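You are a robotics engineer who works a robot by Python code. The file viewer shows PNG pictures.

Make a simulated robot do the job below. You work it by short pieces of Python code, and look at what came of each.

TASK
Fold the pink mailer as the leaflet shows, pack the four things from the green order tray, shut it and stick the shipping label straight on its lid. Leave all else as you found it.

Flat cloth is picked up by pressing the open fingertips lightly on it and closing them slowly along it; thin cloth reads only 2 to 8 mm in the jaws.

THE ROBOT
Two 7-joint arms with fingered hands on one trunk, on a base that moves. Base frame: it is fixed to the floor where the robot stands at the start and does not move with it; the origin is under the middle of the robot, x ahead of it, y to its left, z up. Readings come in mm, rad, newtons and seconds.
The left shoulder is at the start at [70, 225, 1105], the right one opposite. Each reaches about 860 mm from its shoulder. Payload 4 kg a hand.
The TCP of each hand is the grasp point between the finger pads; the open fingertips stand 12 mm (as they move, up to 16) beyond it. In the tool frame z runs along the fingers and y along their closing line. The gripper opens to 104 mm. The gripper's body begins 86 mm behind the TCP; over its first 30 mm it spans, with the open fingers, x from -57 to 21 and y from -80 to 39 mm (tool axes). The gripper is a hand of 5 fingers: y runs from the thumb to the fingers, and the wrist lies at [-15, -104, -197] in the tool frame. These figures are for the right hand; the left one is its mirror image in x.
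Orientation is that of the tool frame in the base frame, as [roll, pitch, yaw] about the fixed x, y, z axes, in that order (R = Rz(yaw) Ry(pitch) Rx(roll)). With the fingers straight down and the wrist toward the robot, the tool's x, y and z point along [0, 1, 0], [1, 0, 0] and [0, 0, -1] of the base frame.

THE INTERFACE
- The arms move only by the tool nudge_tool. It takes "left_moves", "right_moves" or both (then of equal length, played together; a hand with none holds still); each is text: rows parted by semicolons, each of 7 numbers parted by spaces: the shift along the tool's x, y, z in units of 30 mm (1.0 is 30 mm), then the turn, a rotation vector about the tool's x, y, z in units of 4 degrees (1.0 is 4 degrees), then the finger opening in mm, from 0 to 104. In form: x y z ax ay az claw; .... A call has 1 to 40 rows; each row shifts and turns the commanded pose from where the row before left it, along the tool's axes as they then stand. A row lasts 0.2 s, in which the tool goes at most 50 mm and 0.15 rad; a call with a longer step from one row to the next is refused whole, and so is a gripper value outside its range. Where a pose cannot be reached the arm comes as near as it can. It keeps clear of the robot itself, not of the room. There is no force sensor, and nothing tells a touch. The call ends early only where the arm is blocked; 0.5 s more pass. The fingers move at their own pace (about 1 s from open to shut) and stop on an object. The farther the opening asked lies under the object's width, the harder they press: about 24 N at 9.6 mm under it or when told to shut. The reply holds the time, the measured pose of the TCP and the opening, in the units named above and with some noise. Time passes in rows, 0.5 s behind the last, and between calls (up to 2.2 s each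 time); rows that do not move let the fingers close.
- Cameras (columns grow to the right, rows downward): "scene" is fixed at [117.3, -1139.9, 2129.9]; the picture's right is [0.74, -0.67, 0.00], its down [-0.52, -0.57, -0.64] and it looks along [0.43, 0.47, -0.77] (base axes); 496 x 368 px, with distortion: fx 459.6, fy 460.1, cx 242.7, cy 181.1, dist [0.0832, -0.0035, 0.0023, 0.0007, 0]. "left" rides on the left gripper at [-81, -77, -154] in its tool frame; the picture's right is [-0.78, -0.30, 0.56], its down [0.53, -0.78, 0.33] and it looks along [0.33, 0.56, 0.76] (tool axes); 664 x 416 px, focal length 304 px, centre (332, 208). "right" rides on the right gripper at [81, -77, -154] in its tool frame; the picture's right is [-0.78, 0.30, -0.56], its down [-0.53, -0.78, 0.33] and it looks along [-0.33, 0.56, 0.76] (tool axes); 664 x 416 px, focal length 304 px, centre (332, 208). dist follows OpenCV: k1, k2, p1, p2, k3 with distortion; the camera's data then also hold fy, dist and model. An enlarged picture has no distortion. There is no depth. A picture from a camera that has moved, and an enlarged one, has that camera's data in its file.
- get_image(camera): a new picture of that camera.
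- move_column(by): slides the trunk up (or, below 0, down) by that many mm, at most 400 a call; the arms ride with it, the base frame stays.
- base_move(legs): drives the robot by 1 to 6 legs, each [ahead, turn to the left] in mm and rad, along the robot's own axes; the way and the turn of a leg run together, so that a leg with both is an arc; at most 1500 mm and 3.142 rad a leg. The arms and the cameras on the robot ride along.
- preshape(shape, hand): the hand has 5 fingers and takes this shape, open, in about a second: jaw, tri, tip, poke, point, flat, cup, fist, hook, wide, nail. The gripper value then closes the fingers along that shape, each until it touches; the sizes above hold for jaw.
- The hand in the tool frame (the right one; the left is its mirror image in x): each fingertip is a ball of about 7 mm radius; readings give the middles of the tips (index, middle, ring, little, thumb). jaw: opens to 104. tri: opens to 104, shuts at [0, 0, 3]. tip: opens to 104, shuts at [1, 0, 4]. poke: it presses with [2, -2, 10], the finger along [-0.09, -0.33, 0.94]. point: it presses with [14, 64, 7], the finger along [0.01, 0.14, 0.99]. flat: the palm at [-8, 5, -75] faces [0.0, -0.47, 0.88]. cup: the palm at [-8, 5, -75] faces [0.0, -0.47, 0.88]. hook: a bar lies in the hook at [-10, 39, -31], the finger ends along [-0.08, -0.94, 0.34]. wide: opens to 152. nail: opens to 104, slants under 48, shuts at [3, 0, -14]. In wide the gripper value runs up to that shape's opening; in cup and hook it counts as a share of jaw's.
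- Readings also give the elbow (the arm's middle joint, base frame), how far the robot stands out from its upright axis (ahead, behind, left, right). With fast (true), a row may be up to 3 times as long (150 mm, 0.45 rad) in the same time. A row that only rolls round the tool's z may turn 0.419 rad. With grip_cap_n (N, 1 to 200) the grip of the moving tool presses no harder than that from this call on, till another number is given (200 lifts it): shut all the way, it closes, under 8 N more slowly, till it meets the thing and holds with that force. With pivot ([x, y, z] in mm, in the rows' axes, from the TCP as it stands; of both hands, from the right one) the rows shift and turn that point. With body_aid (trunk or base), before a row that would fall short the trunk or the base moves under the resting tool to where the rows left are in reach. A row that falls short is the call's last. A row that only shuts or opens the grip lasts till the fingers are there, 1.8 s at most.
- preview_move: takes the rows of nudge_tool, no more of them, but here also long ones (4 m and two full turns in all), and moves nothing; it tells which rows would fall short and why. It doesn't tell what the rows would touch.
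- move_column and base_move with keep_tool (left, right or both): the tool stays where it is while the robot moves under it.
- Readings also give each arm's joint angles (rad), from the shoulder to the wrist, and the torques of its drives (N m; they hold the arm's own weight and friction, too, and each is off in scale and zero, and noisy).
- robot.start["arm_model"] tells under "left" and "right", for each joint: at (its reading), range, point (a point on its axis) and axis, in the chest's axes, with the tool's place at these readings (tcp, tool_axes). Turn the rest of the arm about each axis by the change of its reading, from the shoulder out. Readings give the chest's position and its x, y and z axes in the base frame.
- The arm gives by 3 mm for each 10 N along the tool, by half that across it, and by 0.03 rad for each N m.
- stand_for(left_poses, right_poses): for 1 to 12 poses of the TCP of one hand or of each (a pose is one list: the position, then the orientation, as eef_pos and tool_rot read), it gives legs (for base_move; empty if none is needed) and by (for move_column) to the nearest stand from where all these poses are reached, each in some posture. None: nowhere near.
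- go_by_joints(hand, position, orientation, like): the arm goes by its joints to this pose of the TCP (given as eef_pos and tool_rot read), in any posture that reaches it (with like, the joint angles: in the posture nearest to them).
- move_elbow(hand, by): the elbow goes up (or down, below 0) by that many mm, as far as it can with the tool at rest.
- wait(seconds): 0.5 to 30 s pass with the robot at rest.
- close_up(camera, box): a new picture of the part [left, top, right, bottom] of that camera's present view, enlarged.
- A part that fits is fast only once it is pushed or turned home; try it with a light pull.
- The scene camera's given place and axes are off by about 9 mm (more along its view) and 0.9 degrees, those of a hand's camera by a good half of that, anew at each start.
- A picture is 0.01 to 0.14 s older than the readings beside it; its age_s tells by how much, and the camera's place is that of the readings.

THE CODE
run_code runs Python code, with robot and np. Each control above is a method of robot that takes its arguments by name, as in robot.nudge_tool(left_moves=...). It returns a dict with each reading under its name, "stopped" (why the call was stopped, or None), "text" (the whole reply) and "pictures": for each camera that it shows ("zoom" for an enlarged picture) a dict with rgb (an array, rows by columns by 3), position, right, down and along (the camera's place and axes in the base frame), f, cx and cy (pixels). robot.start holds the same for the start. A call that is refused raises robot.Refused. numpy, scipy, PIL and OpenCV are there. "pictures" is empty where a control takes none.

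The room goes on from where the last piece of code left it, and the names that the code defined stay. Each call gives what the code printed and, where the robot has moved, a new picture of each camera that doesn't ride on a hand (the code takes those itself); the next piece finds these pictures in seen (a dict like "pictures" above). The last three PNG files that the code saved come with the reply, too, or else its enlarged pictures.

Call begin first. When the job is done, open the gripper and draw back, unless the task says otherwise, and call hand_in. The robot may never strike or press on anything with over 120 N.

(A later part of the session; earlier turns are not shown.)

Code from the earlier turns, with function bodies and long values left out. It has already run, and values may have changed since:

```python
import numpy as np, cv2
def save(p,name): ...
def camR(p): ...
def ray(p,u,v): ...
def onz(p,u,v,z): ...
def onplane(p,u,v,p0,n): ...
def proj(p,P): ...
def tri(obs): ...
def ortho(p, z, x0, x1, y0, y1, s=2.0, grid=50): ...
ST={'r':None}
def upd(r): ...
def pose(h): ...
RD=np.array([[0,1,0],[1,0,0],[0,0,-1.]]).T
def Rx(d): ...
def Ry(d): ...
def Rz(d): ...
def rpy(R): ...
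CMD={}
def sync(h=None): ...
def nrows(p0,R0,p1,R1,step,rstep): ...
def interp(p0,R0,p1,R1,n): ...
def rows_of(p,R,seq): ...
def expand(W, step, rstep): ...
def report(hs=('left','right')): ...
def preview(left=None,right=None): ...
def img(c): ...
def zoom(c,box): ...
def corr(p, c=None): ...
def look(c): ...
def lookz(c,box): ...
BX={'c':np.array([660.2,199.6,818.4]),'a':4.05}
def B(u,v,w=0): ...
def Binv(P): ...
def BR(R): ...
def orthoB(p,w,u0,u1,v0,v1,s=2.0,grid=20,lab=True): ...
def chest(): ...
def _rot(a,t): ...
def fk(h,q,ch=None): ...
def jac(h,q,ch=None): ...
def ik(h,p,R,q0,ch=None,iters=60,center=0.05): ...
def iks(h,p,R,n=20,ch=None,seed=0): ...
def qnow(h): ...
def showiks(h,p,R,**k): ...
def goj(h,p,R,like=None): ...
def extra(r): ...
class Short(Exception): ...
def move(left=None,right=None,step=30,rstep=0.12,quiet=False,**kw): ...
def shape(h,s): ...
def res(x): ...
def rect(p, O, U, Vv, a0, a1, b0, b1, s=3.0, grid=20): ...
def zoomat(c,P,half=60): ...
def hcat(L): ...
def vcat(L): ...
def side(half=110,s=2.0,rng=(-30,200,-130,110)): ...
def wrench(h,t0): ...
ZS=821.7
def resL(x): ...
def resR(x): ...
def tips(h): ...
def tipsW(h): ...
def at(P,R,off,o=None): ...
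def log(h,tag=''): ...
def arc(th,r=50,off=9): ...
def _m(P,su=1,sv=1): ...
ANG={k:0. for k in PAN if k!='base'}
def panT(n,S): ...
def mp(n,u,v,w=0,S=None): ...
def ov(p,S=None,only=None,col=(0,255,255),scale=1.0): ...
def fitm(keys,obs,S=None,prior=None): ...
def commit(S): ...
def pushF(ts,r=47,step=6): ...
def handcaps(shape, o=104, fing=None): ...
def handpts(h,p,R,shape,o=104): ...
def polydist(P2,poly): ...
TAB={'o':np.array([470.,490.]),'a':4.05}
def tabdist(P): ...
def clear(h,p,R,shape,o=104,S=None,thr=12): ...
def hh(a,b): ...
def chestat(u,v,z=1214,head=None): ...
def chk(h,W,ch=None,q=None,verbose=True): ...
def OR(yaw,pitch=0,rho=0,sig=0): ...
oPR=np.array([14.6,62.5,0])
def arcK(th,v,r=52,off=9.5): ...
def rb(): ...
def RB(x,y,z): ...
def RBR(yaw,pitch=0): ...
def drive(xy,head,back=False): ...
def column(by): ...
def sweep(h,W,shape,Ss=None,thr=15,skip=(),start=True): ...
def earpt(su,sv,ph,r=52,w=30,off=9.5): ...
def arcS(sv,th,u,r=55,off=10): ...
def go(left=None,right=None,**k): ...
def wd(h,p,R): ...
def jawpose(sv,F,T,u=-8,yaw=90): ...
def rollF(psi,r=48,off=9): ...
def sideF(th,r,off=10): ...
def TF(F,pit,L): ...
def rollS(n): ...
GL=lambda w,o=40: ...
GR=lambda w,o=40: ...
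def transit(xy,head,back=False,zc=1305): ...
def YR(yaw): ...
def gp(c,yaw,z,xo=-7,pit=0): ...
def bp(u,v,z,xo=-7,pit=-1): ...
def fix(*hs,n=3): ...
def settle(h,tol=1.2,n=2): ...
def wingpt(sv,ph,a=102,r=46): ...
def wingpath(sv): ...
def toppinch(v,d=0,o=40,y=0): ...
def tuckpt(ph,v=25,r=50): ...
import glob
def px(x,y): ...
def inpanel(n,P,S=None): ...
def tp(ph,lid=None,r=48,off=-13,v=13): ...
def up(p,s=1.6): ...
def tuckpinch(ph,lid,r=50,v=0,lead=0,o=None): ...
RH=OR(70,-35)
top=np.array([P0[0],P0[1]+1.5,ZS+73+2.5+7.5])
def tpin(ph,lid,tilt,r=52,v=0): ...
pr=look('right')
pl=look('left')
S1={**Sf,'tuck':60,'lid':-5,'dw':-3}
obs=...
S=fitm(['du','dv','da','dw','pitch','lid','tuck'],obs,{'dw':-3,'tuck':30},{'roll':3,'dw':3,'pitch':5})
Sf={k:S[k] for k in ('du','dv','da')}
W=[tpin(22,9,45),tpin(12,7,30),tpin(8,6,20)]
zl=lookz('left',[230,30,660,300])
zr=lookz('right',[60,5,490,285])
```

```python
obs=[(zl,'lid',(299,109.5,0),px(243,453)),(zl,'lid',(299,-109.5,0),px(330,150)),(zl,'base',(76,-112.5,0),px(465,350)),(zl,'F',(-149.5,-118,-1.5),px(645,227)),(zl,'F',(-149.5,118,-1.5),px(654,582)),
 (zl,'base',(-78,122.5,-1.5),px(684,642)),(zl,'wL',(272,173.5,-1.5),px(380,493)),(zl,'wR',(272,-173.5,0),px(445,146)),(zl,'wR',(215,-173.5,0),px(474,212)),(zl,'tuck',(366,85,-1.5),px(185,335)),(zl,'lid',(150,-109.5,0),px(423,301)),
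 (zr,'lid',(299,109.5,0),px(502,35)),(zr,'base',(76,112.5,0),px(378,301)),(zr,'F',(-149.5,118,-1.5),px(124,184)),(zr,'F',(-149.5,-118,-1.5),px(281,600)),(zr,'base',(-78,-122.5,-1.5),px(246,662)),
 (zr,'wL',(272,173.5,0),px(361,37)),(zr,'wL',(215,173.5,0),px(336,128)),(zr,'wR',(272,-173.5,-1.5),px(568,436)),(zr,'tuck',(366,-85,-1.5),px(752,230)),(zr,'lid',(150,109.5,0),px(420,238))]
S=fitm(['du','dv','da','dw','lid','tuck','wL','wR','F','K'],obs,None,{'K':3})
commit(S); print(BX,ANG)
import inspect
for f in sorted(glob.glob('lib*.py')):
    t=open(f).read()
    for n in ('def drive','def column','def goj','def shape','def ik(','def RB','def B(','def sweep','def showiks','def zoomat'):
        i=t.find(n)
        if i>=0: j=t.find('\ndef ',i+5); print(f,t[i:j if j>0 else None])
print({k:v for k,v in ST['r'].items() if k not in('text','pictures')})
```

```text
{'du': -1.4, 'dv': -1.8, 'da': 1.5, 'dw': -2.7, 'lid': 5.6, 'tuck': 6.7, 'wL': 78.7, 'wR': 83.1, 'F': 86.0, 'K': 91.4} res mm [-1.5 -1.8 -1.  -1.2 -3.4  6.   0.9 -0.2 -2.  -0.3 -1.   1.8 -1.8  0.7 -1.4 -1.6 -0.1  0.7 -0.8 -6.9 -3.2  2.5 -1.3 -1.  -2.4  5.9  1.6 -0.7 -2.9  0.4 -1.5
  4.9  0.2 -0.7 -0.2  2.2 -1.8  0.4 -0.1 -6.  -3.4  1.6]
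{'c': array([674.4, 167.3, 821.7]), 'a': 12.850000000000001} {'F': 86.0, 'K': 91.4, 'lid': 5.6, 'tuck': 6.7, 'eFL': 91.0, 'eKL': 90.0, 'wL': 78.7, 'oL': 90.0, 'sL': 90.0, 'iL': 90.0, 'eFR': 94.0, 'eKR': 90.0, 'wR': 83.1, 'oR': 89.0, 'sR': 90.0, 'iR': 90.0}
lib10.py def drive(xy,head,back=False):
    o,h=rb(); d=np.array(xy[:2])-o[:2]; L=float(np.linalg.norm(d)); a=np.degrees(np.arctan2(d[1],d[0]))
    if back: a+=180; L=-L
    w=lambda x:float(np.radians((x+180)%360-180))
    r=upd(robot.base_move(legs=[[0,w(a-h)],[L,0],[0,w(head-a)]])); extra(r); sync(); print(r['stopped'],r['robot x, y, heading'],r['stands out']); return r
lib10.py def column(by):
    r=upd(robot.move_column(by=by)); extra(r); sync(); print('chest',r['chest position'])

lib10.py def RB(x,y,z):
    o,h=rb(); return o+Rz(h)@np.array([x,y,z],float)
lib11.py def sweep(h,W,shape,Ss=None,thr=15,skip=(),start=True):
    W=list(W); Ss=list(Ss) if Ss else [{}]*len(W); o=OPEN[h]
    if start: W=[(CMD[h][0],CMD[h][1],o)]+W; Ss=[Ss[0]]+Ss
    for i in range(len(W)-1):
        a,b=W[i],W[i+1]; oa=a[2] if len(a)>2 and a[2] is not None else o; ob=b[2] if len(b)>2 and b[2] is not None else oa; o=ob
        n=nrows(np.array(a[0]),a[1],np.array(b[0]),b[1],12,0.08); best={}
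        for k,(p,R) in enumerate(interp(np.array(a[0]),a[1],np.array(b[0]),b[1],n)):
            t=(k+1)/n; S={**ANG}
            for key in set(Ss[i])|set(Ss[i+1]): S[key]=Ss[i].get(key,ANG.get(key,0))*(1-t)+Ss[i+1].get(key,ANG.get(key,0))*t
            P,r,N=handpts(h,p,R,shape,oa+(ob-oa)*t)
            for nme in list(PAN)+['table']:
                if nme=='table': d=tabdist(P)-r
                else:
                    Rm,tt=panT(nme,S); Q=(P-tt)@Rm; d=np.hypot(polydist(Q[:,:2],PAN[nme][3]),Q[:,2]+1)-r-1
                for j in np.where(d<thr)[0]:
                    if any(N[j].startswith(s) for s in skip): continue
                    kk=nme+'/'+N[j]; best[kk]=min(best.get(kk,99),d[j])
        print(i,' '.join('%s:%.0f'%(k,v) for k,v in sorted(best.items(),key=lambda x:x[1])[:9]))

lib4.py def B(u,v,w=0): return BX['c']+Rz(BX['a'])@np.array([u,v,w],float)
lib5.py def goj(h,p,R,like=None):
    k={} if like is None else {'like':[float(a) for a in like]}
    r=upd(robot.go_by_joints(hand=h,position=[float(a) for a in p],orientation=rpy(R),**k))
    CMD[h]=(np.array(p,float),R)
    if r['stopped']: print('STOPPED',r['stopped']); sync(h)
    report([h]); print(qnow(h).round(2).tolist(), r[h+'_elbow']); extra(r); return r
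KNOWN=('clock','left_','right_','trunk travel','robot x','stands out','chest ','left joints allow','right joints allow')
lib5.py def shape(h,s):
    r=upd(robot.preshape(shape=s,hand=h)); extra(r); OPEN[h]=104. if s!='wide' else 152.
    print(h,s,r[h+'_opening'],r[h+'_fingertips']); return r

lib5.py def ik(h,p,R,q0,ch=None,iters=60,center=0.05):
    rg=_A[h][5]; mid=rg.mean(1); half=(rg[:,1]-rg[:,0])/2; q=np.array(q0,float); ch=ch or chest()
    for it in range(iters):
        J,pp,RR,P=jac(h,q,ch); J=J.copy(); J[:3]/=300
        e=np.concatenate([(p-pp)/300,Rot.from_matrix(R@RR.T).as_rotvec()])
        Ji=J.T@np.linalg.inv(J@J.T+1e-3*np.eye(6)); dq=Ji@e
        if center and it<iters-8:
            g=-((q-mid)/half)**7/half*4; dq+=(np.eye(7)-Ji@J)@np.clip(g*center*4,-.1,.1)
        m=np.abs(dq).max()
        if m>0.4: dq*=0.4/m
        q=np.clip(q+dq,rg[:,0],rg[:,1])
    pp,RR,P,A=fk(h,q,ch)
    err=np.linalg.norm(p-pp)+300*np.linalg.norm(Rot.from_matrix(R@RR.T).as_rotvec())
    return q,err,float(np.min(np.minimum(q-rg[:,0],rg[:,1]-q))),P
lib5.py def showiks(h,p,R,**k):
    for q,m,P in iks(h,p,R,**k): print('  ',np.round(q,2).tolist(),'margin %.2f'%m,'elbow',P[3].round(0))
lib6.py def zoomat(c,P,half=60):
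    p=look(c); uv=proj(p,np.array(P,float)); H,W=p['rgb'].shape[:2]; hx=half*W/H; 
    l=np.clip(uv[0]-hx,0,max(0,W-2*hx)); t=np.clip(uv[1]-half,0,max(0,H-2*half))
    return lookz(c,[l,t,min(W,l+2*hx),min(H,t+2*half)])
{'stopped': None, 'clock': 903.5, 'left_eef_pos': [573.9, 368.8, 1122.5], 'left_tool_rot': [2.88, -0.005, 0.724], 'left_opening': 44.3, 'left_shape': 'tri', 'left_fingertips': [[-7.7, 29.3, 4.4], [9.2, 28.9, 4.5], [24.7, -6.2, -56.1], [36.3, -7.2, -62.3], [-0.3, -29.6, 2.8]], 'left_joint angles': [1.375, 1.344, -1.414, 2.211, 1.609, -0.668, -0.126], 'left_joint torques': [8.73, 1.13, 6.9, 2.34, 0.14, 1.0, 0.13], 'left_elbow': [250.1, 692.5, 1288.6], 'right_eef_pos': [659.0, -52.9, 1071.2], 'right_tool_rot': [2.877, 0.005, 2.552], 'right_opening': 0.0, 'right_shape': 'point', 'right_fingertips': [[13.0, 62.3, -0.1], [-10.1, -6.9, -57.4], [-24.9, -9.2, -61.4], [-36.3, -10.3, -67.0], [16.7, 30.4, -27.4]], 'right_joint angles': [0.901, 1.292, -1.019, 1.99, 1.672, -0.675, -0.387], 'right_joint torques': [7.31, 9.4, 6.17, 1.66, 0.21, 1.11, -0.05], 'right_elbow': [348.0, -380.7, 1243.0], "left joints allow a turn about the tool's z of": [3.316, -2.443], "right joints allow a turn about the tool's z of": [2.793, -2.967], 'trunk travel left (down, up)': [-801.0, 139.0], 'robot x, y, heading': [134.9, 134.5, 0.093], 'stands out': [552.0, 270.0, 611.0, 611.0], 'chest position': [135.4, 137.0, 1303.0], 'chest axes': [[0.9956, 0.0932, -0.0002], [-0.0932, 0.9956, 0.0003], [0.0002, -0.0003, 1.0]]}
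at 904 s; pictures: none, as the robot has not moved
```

```python
def stopper(v=-10,w=58,yaw=100,pit=-35,d=0): return at(B(77+3+7.5+d,v,w),OR(yaw,pit),oPR)
def tpin2(ph,lid,tilt,r=50,v=0,o=None,yaw=0):
    S={'tuck':ph,'lid':lid}; P=mp('tuck',299+r,v,-1.5,S); R=OR(yaw,-tilt); return (P-R[:,2]*3.5,R,o)
def straddle(lam,ph,r=40,b=50,v=0,gt=0,gf=0):
    S={'tuck':ph,'lid':lam-(ANG['K']-90)}
    T=mp('tuck',299+r,v,-10.5-gt,S); F=mp('lid',299-b,v,-10.5-gf,S); d=Binv(F)-Binv(T); L=np.linalg.norm(d)
    R=OR(0,-np.degrees(np.arctan2(d[2],d[0]))); return ((T+F)/2-R[:,2]*3,R,float(np.clip(L-15,0,104)))
BX0={'c':BX['c'].copy(),'a':BX['a']}
for c,a,zc in [((625,150),-20,1303),((625,150),-20,1200),((615,170),-10,1230),((640,170),-30,1230)]:
    BX['c']=np.array([c[0],c[1],ZS]); BX['a']=a
    ch=(np.array([135.4,137,zc]),chest()[1]); print('=====',c,a,zc,'front corner margin',[round(float(((B(-79,s*124)[:2]-TAB['o'])@Rz(TAB['a'])[:2,:2])[0])) for s in(1,-1)])
    st=stopper(); print('stop',clear('right',st[0],st[1],'point',0,{'lid':10}),'wrist',(st[0]+st[1]@np.array([-15,-104,-197.])).round(0)); chk('right',[st],ch)
    Wl=[tpin2(6,6,12),tpin2(50,8,55),tpin2(100,8,85),straddle(15,75),straddle(45,103),straddle(70,103),straddle(90,90)]
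    chk('left',Wl,ch)
    print([hh((w[0],w[1],'jaw',w[2] or 3),(st[0],st[1],'point',0)) for w in Wl])
BX['c']=BX0['c'].copy(); BX['a']=BX0['a']
```

```text
===== (625, 150) -20 1303 front corner margin [110, 9]
stop K/f0_2:3 K/f0_1:4 lid/f0_1:4 lid/f0_2:5 K/th2:6 lid/th2:9 wrist [ 690. -140.  946.]
   [0.48, 0.38, -0.4, 0.94, 1.85, -1.18, -1.71] e 0.0 m 0.78 elbowB [-103. -389.  216.]
   [1.39, 0.39, -1.49, 1.94, 0.63, -1.27, 1.2] e 0.0 m 0.57 elbowB [-256.  282.  426.]
   [0.7, 0.55, -1.43, 2.13, -0.78, -1.05, 1.49] e 0.0 m 0.38 elbowB [-383.  276.  261.]
   [0.51, 0.45, -1.48, 1.65, -1.79, -1.17, 2.22] e 0.0 m 0.78 elbowB [-406.  231.  215.]
   [1.52, -0.01, -1.7, 1.03, 1.64, -1.5, 0.6] e 0.0 m 0.39 elbowB [-181.  173.  460.]
   [1.22, 0.43, -1.63, 1.98, 0.59, -1.26, 1.25] e 0.0 m 0.54 elbowB [-279.  286.  376.]
   [0.66, 0.57, -1.49, 2.07, -0.32, -1.1, 1.3] e 0.0 m 0.44 elbowB [-397.  274.  253.]
   [0.31, 0.55, -1.33, 1.89, -0.95, -0.83, 1.55] e 0.0 m 0.63 elbowB [-471.  236.  206.]
['f0_2-palm:168', 'th2-palm:165', 'th2-f0_0:131', 'f0_2-f0_0:81', 'f0_2-f0_0:92', 'f0_2-f0_1:98', 'f0_2-f0_1:98']
===== (625, 150) -20 1200 front corner margin [110, 9]
stop K/f0_2:3 K/f0_1:4 lid/f0_1:4 lid/f0_2:5 K/th2:6 lid/th2:9 wrist [ 690. -140.  946.]
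   [0.49, 0.55, -0.46, 1.31, 1.88, -1.1, -1.38] e 0.0 m 0.91 elbowB [ -89. -436.  134.]
   [1.71, 0.39, -1.51, 1.93, 0.94, -1.27, 1.21] e 0.0 m 0.58 elbowB [-255.  283.  423.]
   [1.01, 0.55, -1.44, 2.31, -0.44, -1.25, 1.38] e 0.0 m 0.20 elbowB [-330.  300.  226.]
   [0.57, 0.51, -1.38, 1.97, -1.58, -1.03, 1.95] e 0.0 m 0.54 elbowB [-403.  255.  130.]
   [1.74, -0.01, -1.74, 1.05, 1.85, -1.58, 0.59] e 0.0 m 0.39 elbowB [-185.  172.  431.]
   [1.58, 0.43, -1.68, 2.06, 0.9, -1.27, 1.32] e 0.0 m 0.45 elbowB [-262.  294.  378.]
   [0.98, 0.57, -1.55, 2.29, -0.04, -1.33, 1.33] e 0.0 m 0.22 elbowB [-342.  303.  218.]
   [0.53, 0.62, -1.42, 2.19, -0.65, -1.06, 1.36] e 0.0 m 0.32 elbowB [-433.  274.  139.]
['f0_2-palm:168', 'th2-palm:165', 'th2-f0_0:131', 'f0_2-f0_0:81', 'f0_2-f0_0:92', 'f0_2-f0_1:98', 'f0_2-f0_1:98']
===== (615, 170) -10 1230 front corner margin [76, 16]
stop K/f0_2:3 K/f0_1:4 lid/f0_1:4 lid/f0_2:5 K/th2:6 lid/th2:9 wrist [ 729. -104.  946.]
   [0.63, 0.4, -0.54, 1.02, 1.89, -1.26, -1.58] e 0.0 m 0.74 elbowB [-119. -378.  170.]
   [1.72, 0.41, -1.62, 2.01, 0.86, -1.36, 1.44] e 0.0 m 0.50 elbowB [-193.  311.  455.]
   [0.75, 0.47, -1.34, 2.31, -0.65, -1.36, 1.25] e 0.0 m 0.21 elbowB [-292.  304.  190.]
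   [0.42, 0.46, -1.32, 1.92, -1.67, -1.13, 1.86] e 0.0 m 0.59 elbowB [-369.  279.  133.]
   [1.68, 0.11, -1.72, 1.19, 1.78, -1.54, 0.8] e 0.0 m 0.46 elbowB [-146.  223.  440.]
   [1.53, 0.43, -1.74, 2.11, 0.79, -1.37, 1.54] e 0.0 m 0.40 elbowB [-193.  316.  394.]
   [0.78, 0.52, -1.5, 2.27, -0.24, -1.5, 1.34] e 0.0 m 0.24 elbowB [-295.  315.  198.]
   [0.33, 0.53, -1.34, 2.13, -0.83, -1.17, 1.36] e 0.0 m 0.38 elbowB [-403.  291.  131.]
['f0_2-palm:168', 'th2-palm:165', 'th2-f0_0:131', 'f0_2-f0_0:81', 'f0_2-f0_0:92', 'f0_2-f0_1:98', 'f0_2-f0_1:98']
===== (640, 170) -30 1230 front corner margin [152, 13]
stop K/f0_2:3 K/f0_1:4 lid/f0_1:4 lid/f0_2:5 K/th2:6 lid/th2:9 wrist [ 653. -127.  946.]
   [0.38, 0.55, -0.48, 1.4, 1.83, -0.86, -1.33] e 0.0 m 0.96 elbowB [ -38. -489.  150.]
   [1.53, 0.47, -1.42, 1.91, 0.93, -1.14, 0.92] e 0.0 m 0.60 elbowB [-323.  226.  400.]
   [0.85, 0.7, -1.29, 2.24, -0.45, -0.8, 1.39] e 0.0 m 0.28 elbowB [-444.  222.  238.]
   [0.63, 0.62, -1.41, 1.85, -1.75, -0.94, 2.34] e 0.0 m 0.66 elbowB [-458.  183.  183.]
   [1.68, -0.02, -1.74, 1.0, 1.79, -1.56, 0.38] e 0.0 m 0.38 elbowB [-211.  112.  440.]
   [1.41, 0.54, -1.59, 2.01, 0.88, -1.13, 0.98] e 0.0 m 0.50 elbowB [-347.  236.  362.]
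   [0.88, 0.74, -1.46, 2.2, 0.01, -0.92, 1.15] e 0.0 m 0.31 elbowB [-452.  229.  248.]
   [0.46, 0.75, -1.27, 2.08, -0.63, -0.63, 1.38] e 0.0 m 0.43 elbowB [-519.  184.  184.]
['f0_2-palm:168', 'th2-palm:165', 'th2-f0_0:131', 'f0_2-f0_0:81', 'f0_2-f0_0:92', 'f0_2-f0_1:98', 'f0_2-f0_1:98']
at 904 s; pictures: none, as the robot has not moved
```

```python
def withbox(c,a,f):
    b={'c':BX['c'].copy(),'a':BX['a']}; BX['c']=np.array([c[0],c[1],ZS]); BX['a']=a
    try: return f()
    finally: BX['c']=b['c']; BX['a']=b['a']
c0=BX['c'][:2].copy(); a0=BX['a']; c1=np.array([634.,160.]); a1=-15
WD0=[at(B(95,-175,170),OR(62,-15),oPR),at(B(103,-150,70),OR(68,-15),oPR),at(B(103,-100,52),OR(72,-15),oPR),stopper(-100,52,72,-15,2)]
WD=[withbox(c0+(c1-c0)*t,a0+(a1-a0)*t,lambda:stopper(-100,52,72+18*t,-15-10*t)) for t in np.linspace(0,1,6)]
sweep('right',WD0,'point')
for w in WD0+WD: P,r,N=handpts('right',w[0],w[1],'point',0); m=P[:,1]-r<-50; print(w[0].round(0),'max x in sign zone',(P[m,0]+r[m]).max().round(0))
print(preview(right=WD0+WD))
```

```text
0 
1 
2 oR/th2:6 sR/th2:9 eKR/th2:11 K/th2:11 iR/th2:14
3 oR/th2:2 sR/th2:3 lid/f0_1:3 lid/f0_0:3 wR/f0_0:3 wR/f0_1:3 K/f0_1:4 sR/f0_1:5 K/f0_2:5
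[804. -44. 976.] max x in sign zone 860.0
[813. -18. 876.] max x in sign zone 864.0
[806.  31. 858.] max x in sign zone 850.0
[793.  28. 858.] max x in sign zone 837.0
[791.  28. 858.] max x in sign zone 835.0
[773.  17. 855.] max x in sign zone 814.0
[754.   6. 853.] max x in sign zone 795.0
[734.  -3. 851.] max x in sign zone 779.0
[713. -11. 849.] max x in sign zone 763.0
[692. -18. 847.] max x in sign zone 744.0
right hand would fall short: row 3 (row 3: joint 4 at its end (1 is at the shoulder); short by 53.0 mm and 0.07 rad; another posture of the arm reaches the last pose; with body_aid the robot looks for a place from which the rows are in reach)
right fingertips at the last pose, as now bent (base frame): [[695.0, 40.0, 872.0], [695.0, -50.0, 895.0], [708.0, -58.0, 898.0], [719.0, -63.0, 903.0], [681.0, 2.0, 883.0]]
at 904 s; pictures: scene
```

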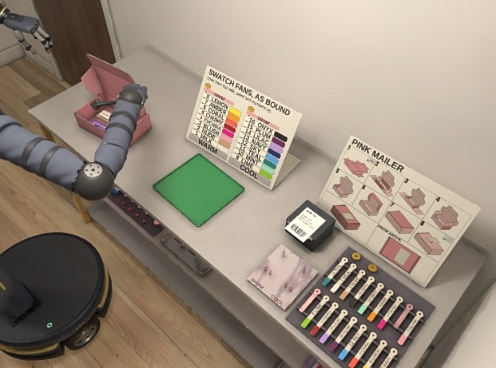

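```python
def fpin(h=56,v=35,o=None,d=0):
    P=mp('F',-77-h,v,-1.5); R=OR(0,-8); return (P-R[:,2]*(3.5+d),R,o)
W0=[fpin(o=30,d=110),fpin(o=30,d=45),fpin(o=30)]
WD=[withbox(c0+(c1-c0)*t,a0+(a1-a0)*t,lambda:fpin()) for t in np.linspace(0,1,6)]
sweep('left',W0,'jaw')
print(preview(left=W0+WD)); print([round(wd('left',w[0],w[1])) for w in W0+WD])
go(right=[(np.array([560,-130,1080.]),Rz(50)@Ry(-15)@RD,None)])
go(left=W0[:2],step=25); settle('left')
pl=look('left'); save(ov(pl,{'dw':-3},scale=1.6),'a.png')
```

```text
0 
1 
2 F/f2_2:12 F/f3_2:13 F/f0_2:13 F/f1_2:13 F/th2:14 F/f1_1:15 F/f2_1:15 F/f0_1:15
every row is in reach
left fingertips at the last pose, as now bent (base frame): [[590.0, 200.0, 880.0], [594.0, 217.0, 880.0], [556.0, 243.0, 934.0], [557.0, 255.0, 940.0], [535.0, 223.0, 872.0]]
[353, 387, 415, 415, 401, 390, 380, 373, 369]
right at [ 559.  -128.9 1078.3] err [-1.   1.1 -1.7] roterr [-0.1 -0.2 -0.1] open 0.0
left at [579.4 184.6 924.1] err [-1.   2.8 -0.7] roterr [ 0.2 -0.   0.1] open 31.0
settled left [ 0.3 -1.  -0.5]
at 911 s; pictures: scene, a.png
```

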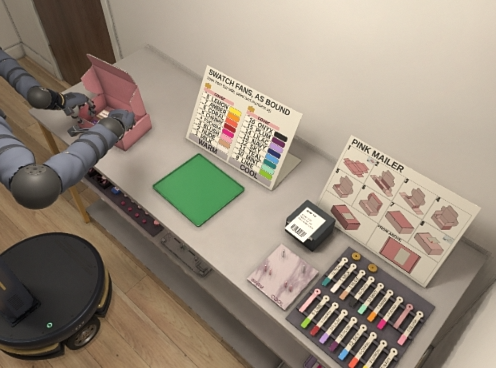

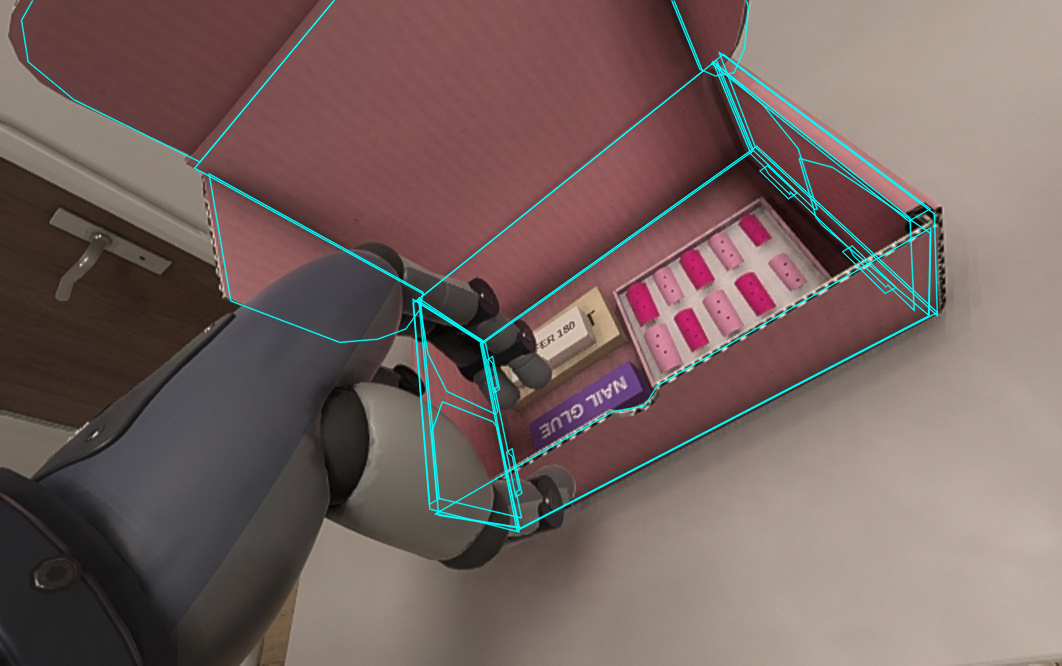

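```python
move(left=W0[2:],step=10); settle('left')
move(left=[(None,None,o) for o in (22,14,8,4,0)],quiet=True,grip_cap_n=12); upd(robot.wait(seconds=0.5)); log('left'); print(tips('left').tolist())
move(left=WD[1:],step=5,rstep=0.04); log('left')
BX['c']=np.array([c1[0],c1[1],ZS]); BX['a']=a1
pl=look('left'); save(ov(pl,{'dw':-3},scale=1.6),'a.png'); pr=look('right'); save(ov(pr,{'dw':-3},scale=1.6),'b.png')
```

```text
left at [586.5 179.9 880.8] err [-0.  -3.2  0.6] roterr [ 0.1 -0.   0.1] open 31.0
settled left [-0.5  0.3 -1.4]
 left err [-0.4  0.2 -1.5] rot [ 0.1 -0.   0.1] tq [12.16, -1.69, 5.57, 6.39, -0.84, 0.08, -0.01] open 7.7
[[-7.7, 9.4, 3.4], [8.3, 8.6, 2.6], [24.6, -5.3, -65.3], [36.7, -6.4, -69.2], [-1.5, -5.0, 1.7]]
left at [562.8 214.5 879.3] err [-0.9 -0.6 -0.9] roterr [-0.1 -0.1  0.3] open 3.5
 left err [-0.9 -0.6 -0.9] rot [-0.1 -0.1  0.3] tq [9.65, 1.76, 3.99, 4.7, -0.49, 0.04, -0.01] open 3.5
at 923 s; pictures: scene, a.png, b.png
```

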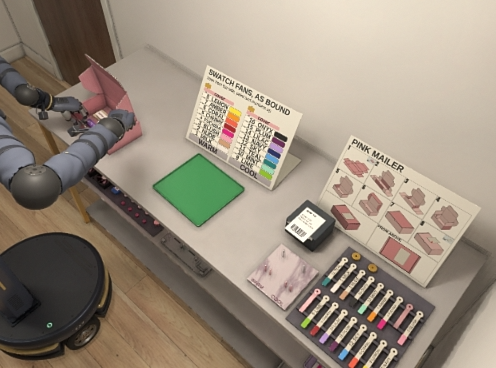

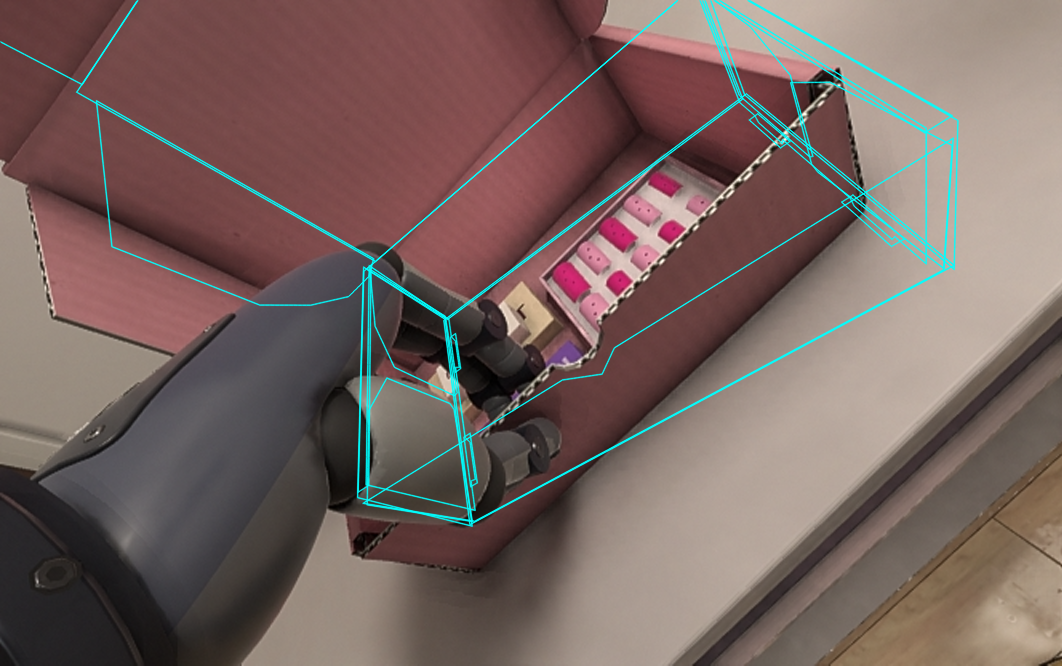

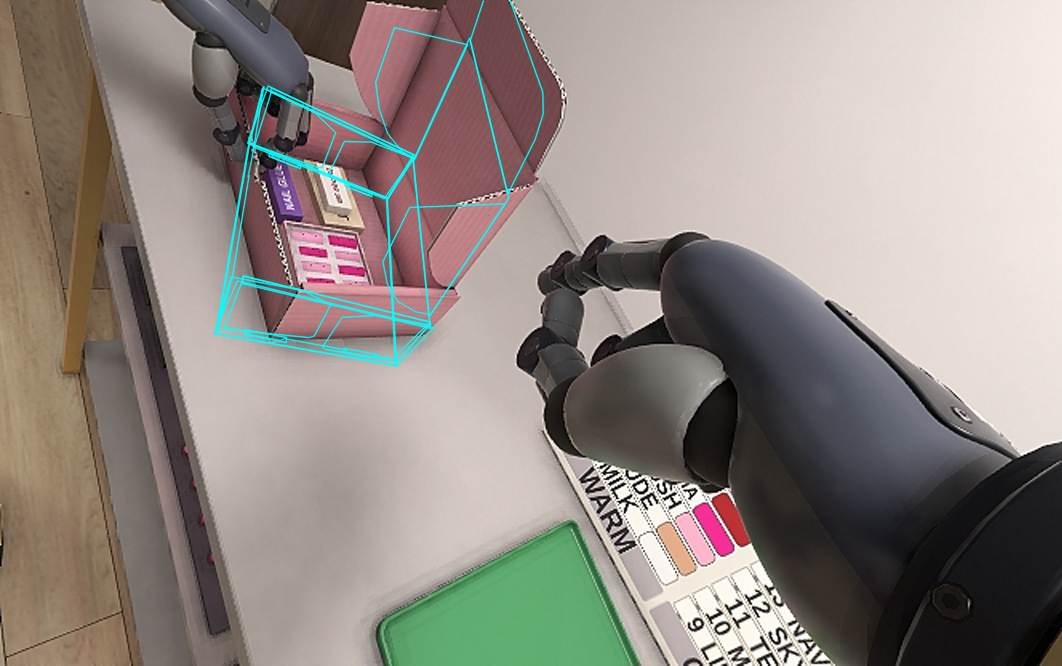

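```python
p,R=CMD['left']
move(left=[(p+np.array([-28,12,0]),R,None)],step=5); log('left')
move(left=[(None,Rz(14)@R,None)],rstep=0.05)
move(left=[(None,None,o) for o in (10,20,30)],quiet=True,grip_cap_n=200)
move(left=[(CMD['left'][0]+np.array([-8,0,70]),None,30)],step=12)
BX['c']=np.array([615,195,ZS]); BX['a']=0; 
go(left=[(B(-70,120,230),OR(-30,-15),44),(B(-50,225,300),OR(-58,-15),44)],right=[None,(B(-50,-215,250),OR(50,-15),None)],step=30)
zl=lookz('left',[230,30,660,300]); zr=lookz('right',[60,5,490,285])
save(ov(zl,{'dw':-3},scale=1.6),'a.png'); save(ov(zr,{'dw':-3},scale=1.6),'b.png')
```

```text
left at [534.5 227.4 879. ] err [-1.2  0.3 -1.2] roterr [-0.1 -0.1  0.1] open 3.6
 left err [-1.2  0.3 -1.2] rot [-0.1 -0.1  0.1] tq [9.82, 1.42, 5.16, 6.27, -0.64, 0.13, 0.17] open 3.6
left at [534.5 227.2 878.6] err [-1.2  0.1 -1.6] roterr [ 0.   0.  -0.2] open 3.9
left at [528.1 226.7 947.9] err [ 0.4 -0.4 -2.3] roterr [-0.  -0.1 -0.2] open 28.2
left at [ 564.5  422.  1119.2] err [-0.5  2.  -2.5] roterr [-0.  -0.2  0.2] open 42.2
right at [ 565.7  -21.  1070.4] err [ 0.7 -1.  -1.3] roterr [-0.1 -0.2 -0.1] open 0.0
at 932 s; pictures: scene, a.png, b.png
```

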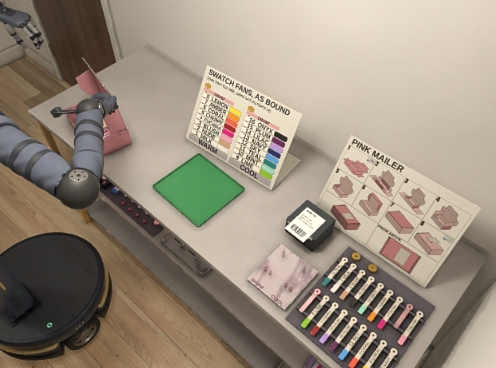

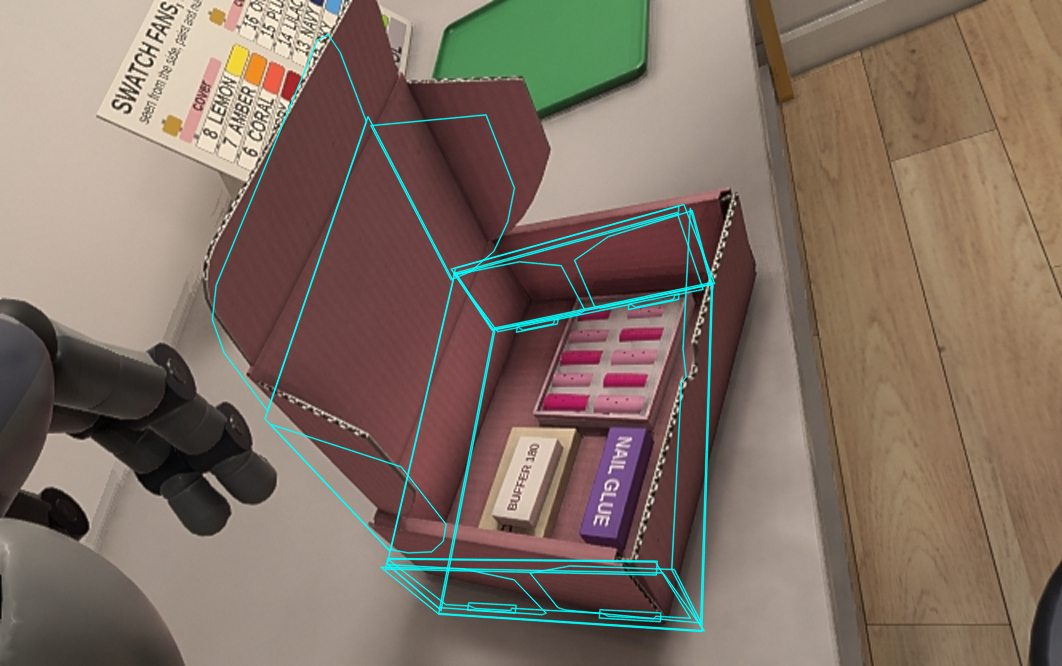

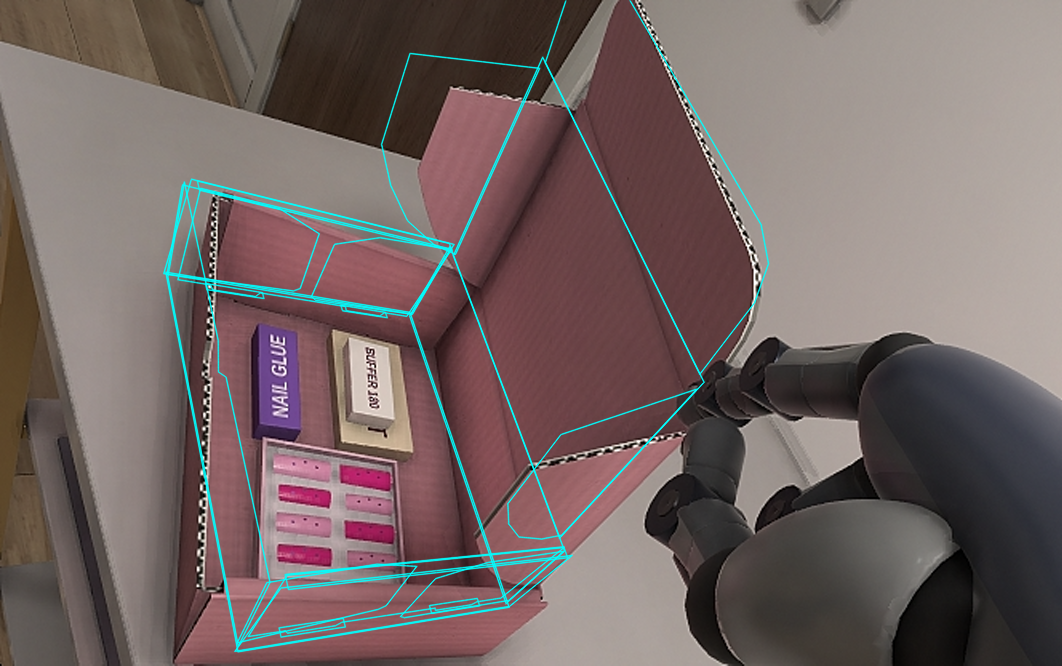

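```python
obs=[(zl,'lid',(299,109.5,0),px(249,372)),(zl,'lid',(299,-109.5,0),px(400,75)),(zl,'base',(76,-112.5,0),px(530,301)),(zl,'F',(-149.5,-118,-1.5),px(735,193)),(zl,'F',(-149.5,118,-1.5),px(635,559)),
 (zl,'base',(-78,122.5,-1.5),px(664,612)),(zl,'wL',(272,173.5,-1.5),px(370,434)),(zl,'wR',(272,-173.5,0),px(523,79)),(zl,'wR',(215,-173.5,0),px(549,149)),(zl,'lid',(150,-109.5,0),px(494,244)),
 (zr,'lid',(299,109.5,0),px(581,104)),(zr,'base',(76,112.5,0),px(436,346)),(zr,'F',(-149.5,118,-1.5),px(214,197)),(zr,'F',(-149.5,-118,-1.5),px(200,589)),(zr,'base',(-78,-122.5,-1.5),px(175,658)),
 (zr,'wL',(272,173.5,0),px(450,88)),(zr,'wL',(215,173.5,0),px(418,172)),(zr,'wR',(272,-173.5,-1.5),px(530,466)),(zr,'tuck',(366,-80,-1.5),px(756,272)),(zl,'tuck',(366,80,-1.5),px(206,270)),(zr,'lid',(150,109.5,0),px(480,291))]
S=fitm(['du','dv','da','dw','lid','tuck','wL','wR','F','K'],obs,None,{'K':3})
commit(S); print(BX,ANG)
save(ov(zl,{'dw':S['dw']},scale=1.6),'a.png'); save(ov(zr,{'dw':S['dw']},scale=1.6),'b.png')
WS=[at(B(60,-215,190),OR(70,-25),oPR),at(B(112,-175,95),OR(92,-33),oPR),at(B(108,-90,62),OR(98,-35),oPR),stopper(-12,56,100,-35,16),stopper(-12,56,100,-35,2)]
sweep('right',WS,'point')
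for w in WS: P,r,N=handpts('right',w[0],w[1],'point',0); m=P[:,1]-r<-50; print(w[0].round(0),'max x in sign zone',(P[m,0]+r[m]).max().round(0),'min z',(P[:,2]-r).min().round(0))
print(preview(right=WS))
```

```text
{'du': -4.5, 'dv': -15.5, 'da': -9.6, 'dw': -3.5, 'lid': 1.1, 'tuck': 8.1, 'wL': 80.4, 'wR': 81.1, 'F': 86.2, 'K': 93.2} res mm [  2.4   2.8   1.7   1.5  -2.1   2.5   1.5   2.    1.2   2.    3.    8.5   0.3  -0.2  -0.7  -1.1   2.6   2.8  -1.8   0.9   2.4  -1.    1.6   6.9   2.1  -1.6
   1.    0.3   0.6   5.4   2.7  -1.   -0.1   0.6   2.3   0.4   3.5  -8.1   2.1 -13.   -1.1  -0. ]
{'c': array([610.5, 179.5, 821.7]), 'a': -9.6} {'F': 86.2, 'K': 93.2, 'lid': 1.1, 'tuck': 8.1, 'eFL': 91.0, 'eKL': 90.0, 'wL': 80.4, 'oL': 90.0, 'sL': 90.0, 'iL': 90.0, 'eFR': 94.0, 'eKR': 90.0, 'wR': 81.1, 'oR': 89.0, 'sR': 90.0, 'iR': 90.0}
0 
1 
2 
3 
4 K/f0_2:7 K/f0_1:8 lid/f0_1:9 lid/f0_2:10 K/th2:10 K/th1:12 lid/f0_0:13 K/f0_0:14 lid/th2:14
[619. -99. 985.] max x in sign zone 668.0 min z 1003.0
[699. -66. 883.] max x in sign zone 753.0 min z 899.0
[715.  21. 848.] max x in sign zone 764.0 min z 863.0
[726.  99. 842.] max x in sign zone 779.0 min z 857.0
[712. 102. 842.] max x in sign zone 765.0 min z 857.0
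every row is in reach
right fingertips at the last pose, as now bent (base frame): [[700.0, 153.0, 877.0], [723.0, 63.0, 884.0], [738.0, 58.0, 886.0], [750.0, 55.0, 890.0], [696.0, 111.0, 880.0]]
at 932 s; pictures: scene, a.png, b.png
```

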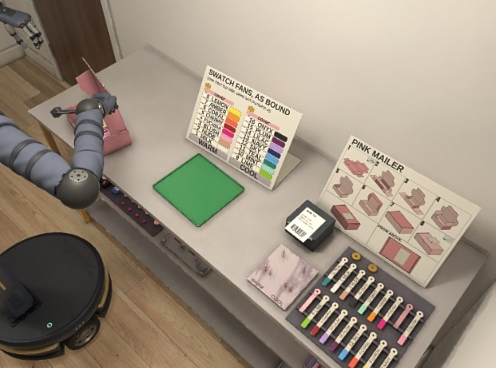

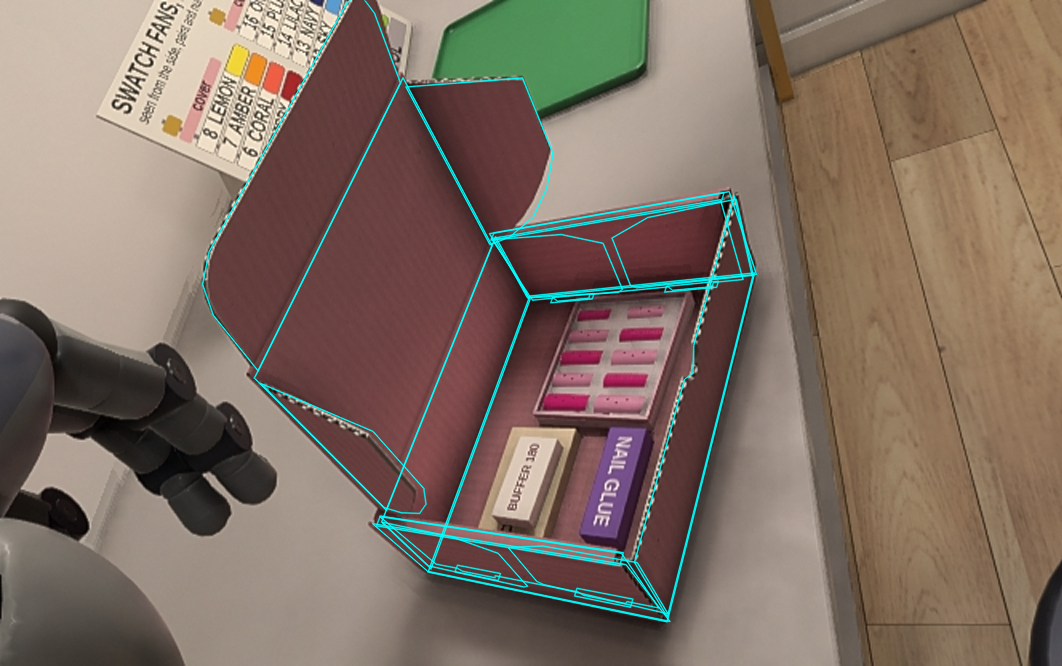

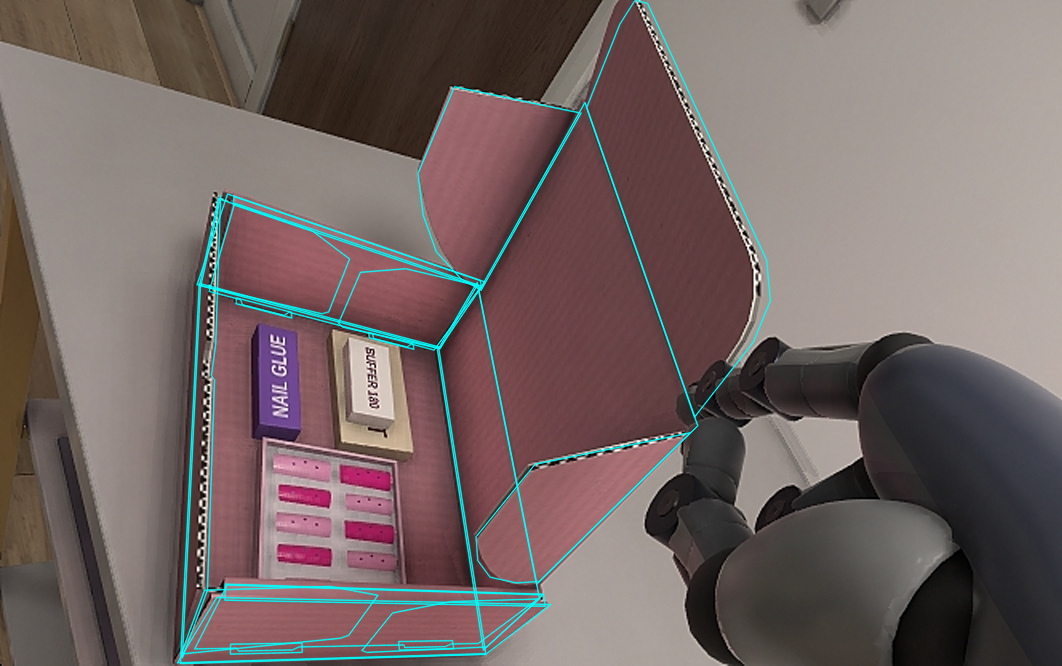

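```python
ANG['K']=92; ANG['lid']=3; ANG['tuck']=8
WS[-1]=stopper(-10,57,100,-35,1)
move(right=WS[:4],step=22); settle('right'); move(right=WS[4:],step=5); settle('right')
w0=tpin2(8,3,18,r=49,v=-5,o=44); pre=(w0[0]-w0[1][:,2]*50,w0[1],44)
go(left=[(B(0,120,345),OR(-25,-15),44),pre],step=30); settle('left')
move(left=[w0],step=12); settle('left')
print([inpanel('tuck',t) for t in tipsW('left')], inpanel('base',tipsW('right')[0]))
pl=look('left'); pr=look('right')
save(ov(pl,{'dw':-2},scale=1.6),'a.png'); save(ov(pr,{'dw':-2},scale=1.6),'b.png'); save(lookz('scene',[30,40,170,180]),'c.png')
```

```text
right at [727.8  99.4 841.5] err [ 2.3  0.1 -0.4] roterr [ 0.1  0.  -0.5] open 0.0
settled right [ 1.1  0.1 -0.4]
right at [711.1 103.4 841.9] err [ 0.  -0.4 -1. ] roterr [ 0.1  0.1 -0.4] open 0.0
settled right [ 0.1 -0.3 -0.9]
left at [ 642.3  168.7 1141.1] err [-1.5 -0.1 -0. ] roterr [-0.2 -0.3  0.1] open 42.5
settled left [ 0.8  0.5 -1.1]
left at [ 658.7  165.7 1092.6] err [-0.4 -0.5 -1. ] roterr [-0.2 -0.3 -0. ] open 42.5
settled left [-0.4 -0.6 -0.9]
[array([349.3, -13.7, -31.4]), array([349. ,   3.1, -30.2]), array([404.4,  19.8,  11. ]), array([411.1,  31. ,  13.3]), array([344.9,  -5.5,  28.4])] [90.4 -9.3 56. ]
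at 951 s; pictures: scene, a.png, b.png, c.png
```

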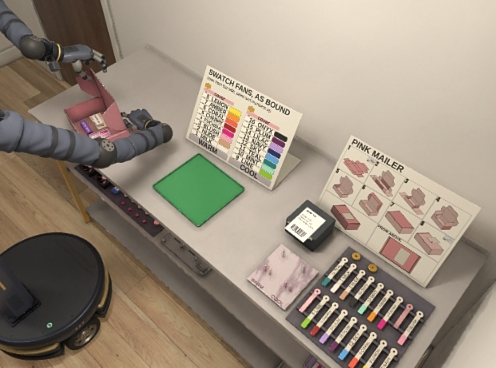

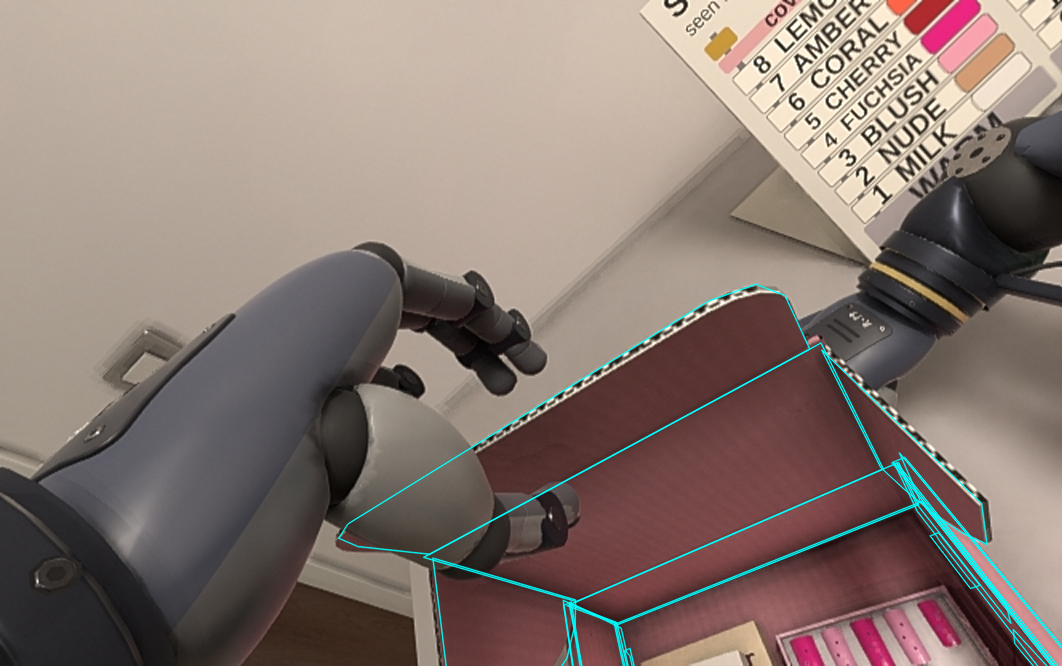

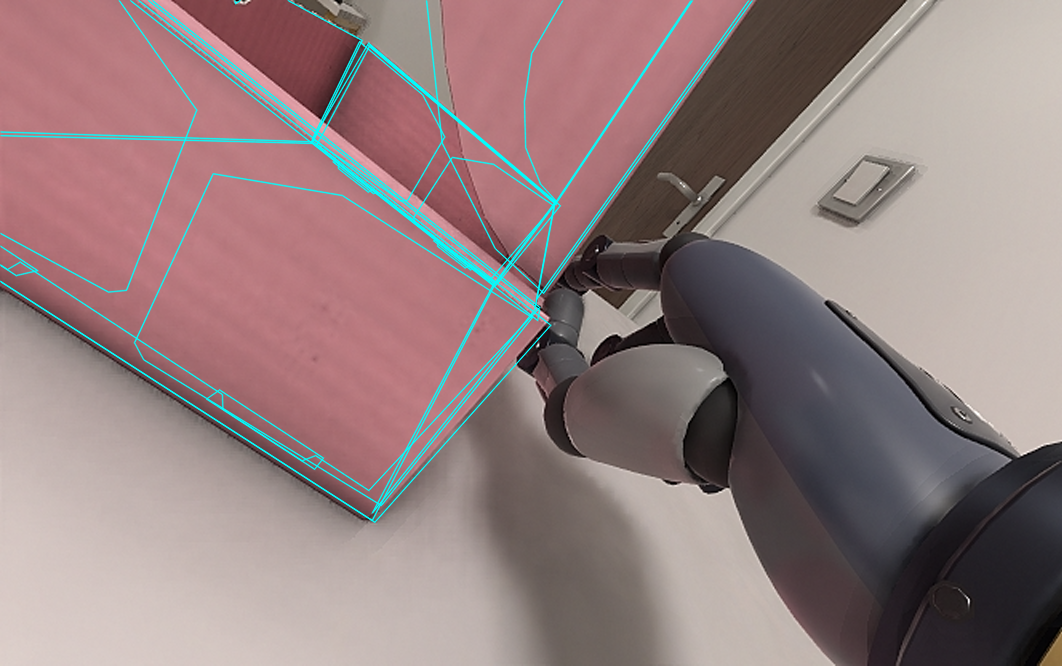

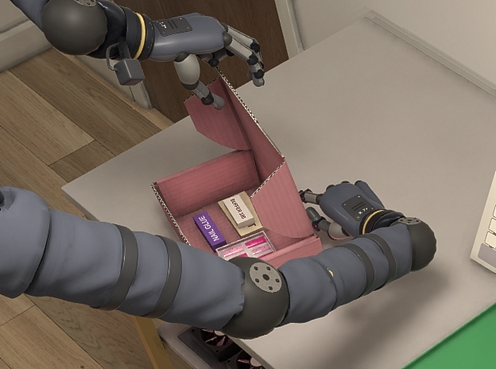

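```python
move(right=[stopper(-10,57,100,-35,-2.5)],step=3)
move(left=[(None,None,o) for o in (36,28,20,14,8,4,0)],quiet=True); upd(robot.wait(seconds=0.5)); log('left')
P2=[(16,5,30),(25,6,42),(35,7,52),(48,7,62),(60,7,72)]
go(left=[tpin2(*a,r=48,v=-5) for a in P2],step=4,rstep=0.05); log('left'); log('right'); print(tips('left').tolist(),tips('right')[0])
pl=look('left'); pr=look('right'); S1={'tuck':60,'lid':7,'dw':-2}
save(ov(pl,S1,scale=1.6),'a.png'); save(ov(pr,S1,scale=1.6),'b.png'); save(lookz('scene',[30,40,170,180]),'c.png')
```

```text
right at [708.4 103.5 842.7] err [ 0.8 -0.9 -0.2] roterr [ 0.   0.1 -0.4] open 0.0
 left err [-0.8  0.6  0.2] rot [-0.2 -0.3 -0. ] tq [14.86, -1.1, 7.58, 2.55, -0.85, 0.13, 0.09] open 6.3
left at [ 608.6  174.2 1065.4] err [-4.3  0.2  5.3] roterr [-0.2 -0.8 -0.3] open 6.1
 left err [-4.3  0.2  5.3] rot [-0.2 -0.8 -0.3] tq [8.68, 0.64, 2.56, 3.57, 1.1, 0.22, 0.03] open 6.1
 right err [-1.8 -0.2 -0.2] rot [ 0.  -0.1  0. ] tq [12.41, 3.08, 3.32, 3.48, 0.82, -0.42, -0.05] open 0.0
[[-9.7, 9.7, 2.7], [11.1, 9.7, 2.2], [24.8, -4.9, -64.5], [37.1, -5.5, -70.1], [-1.5, -2.3, 0.5]] [13.2 62.7  0.2]
at 961 s; pictures: scene, a.png, b.png, c.png
```

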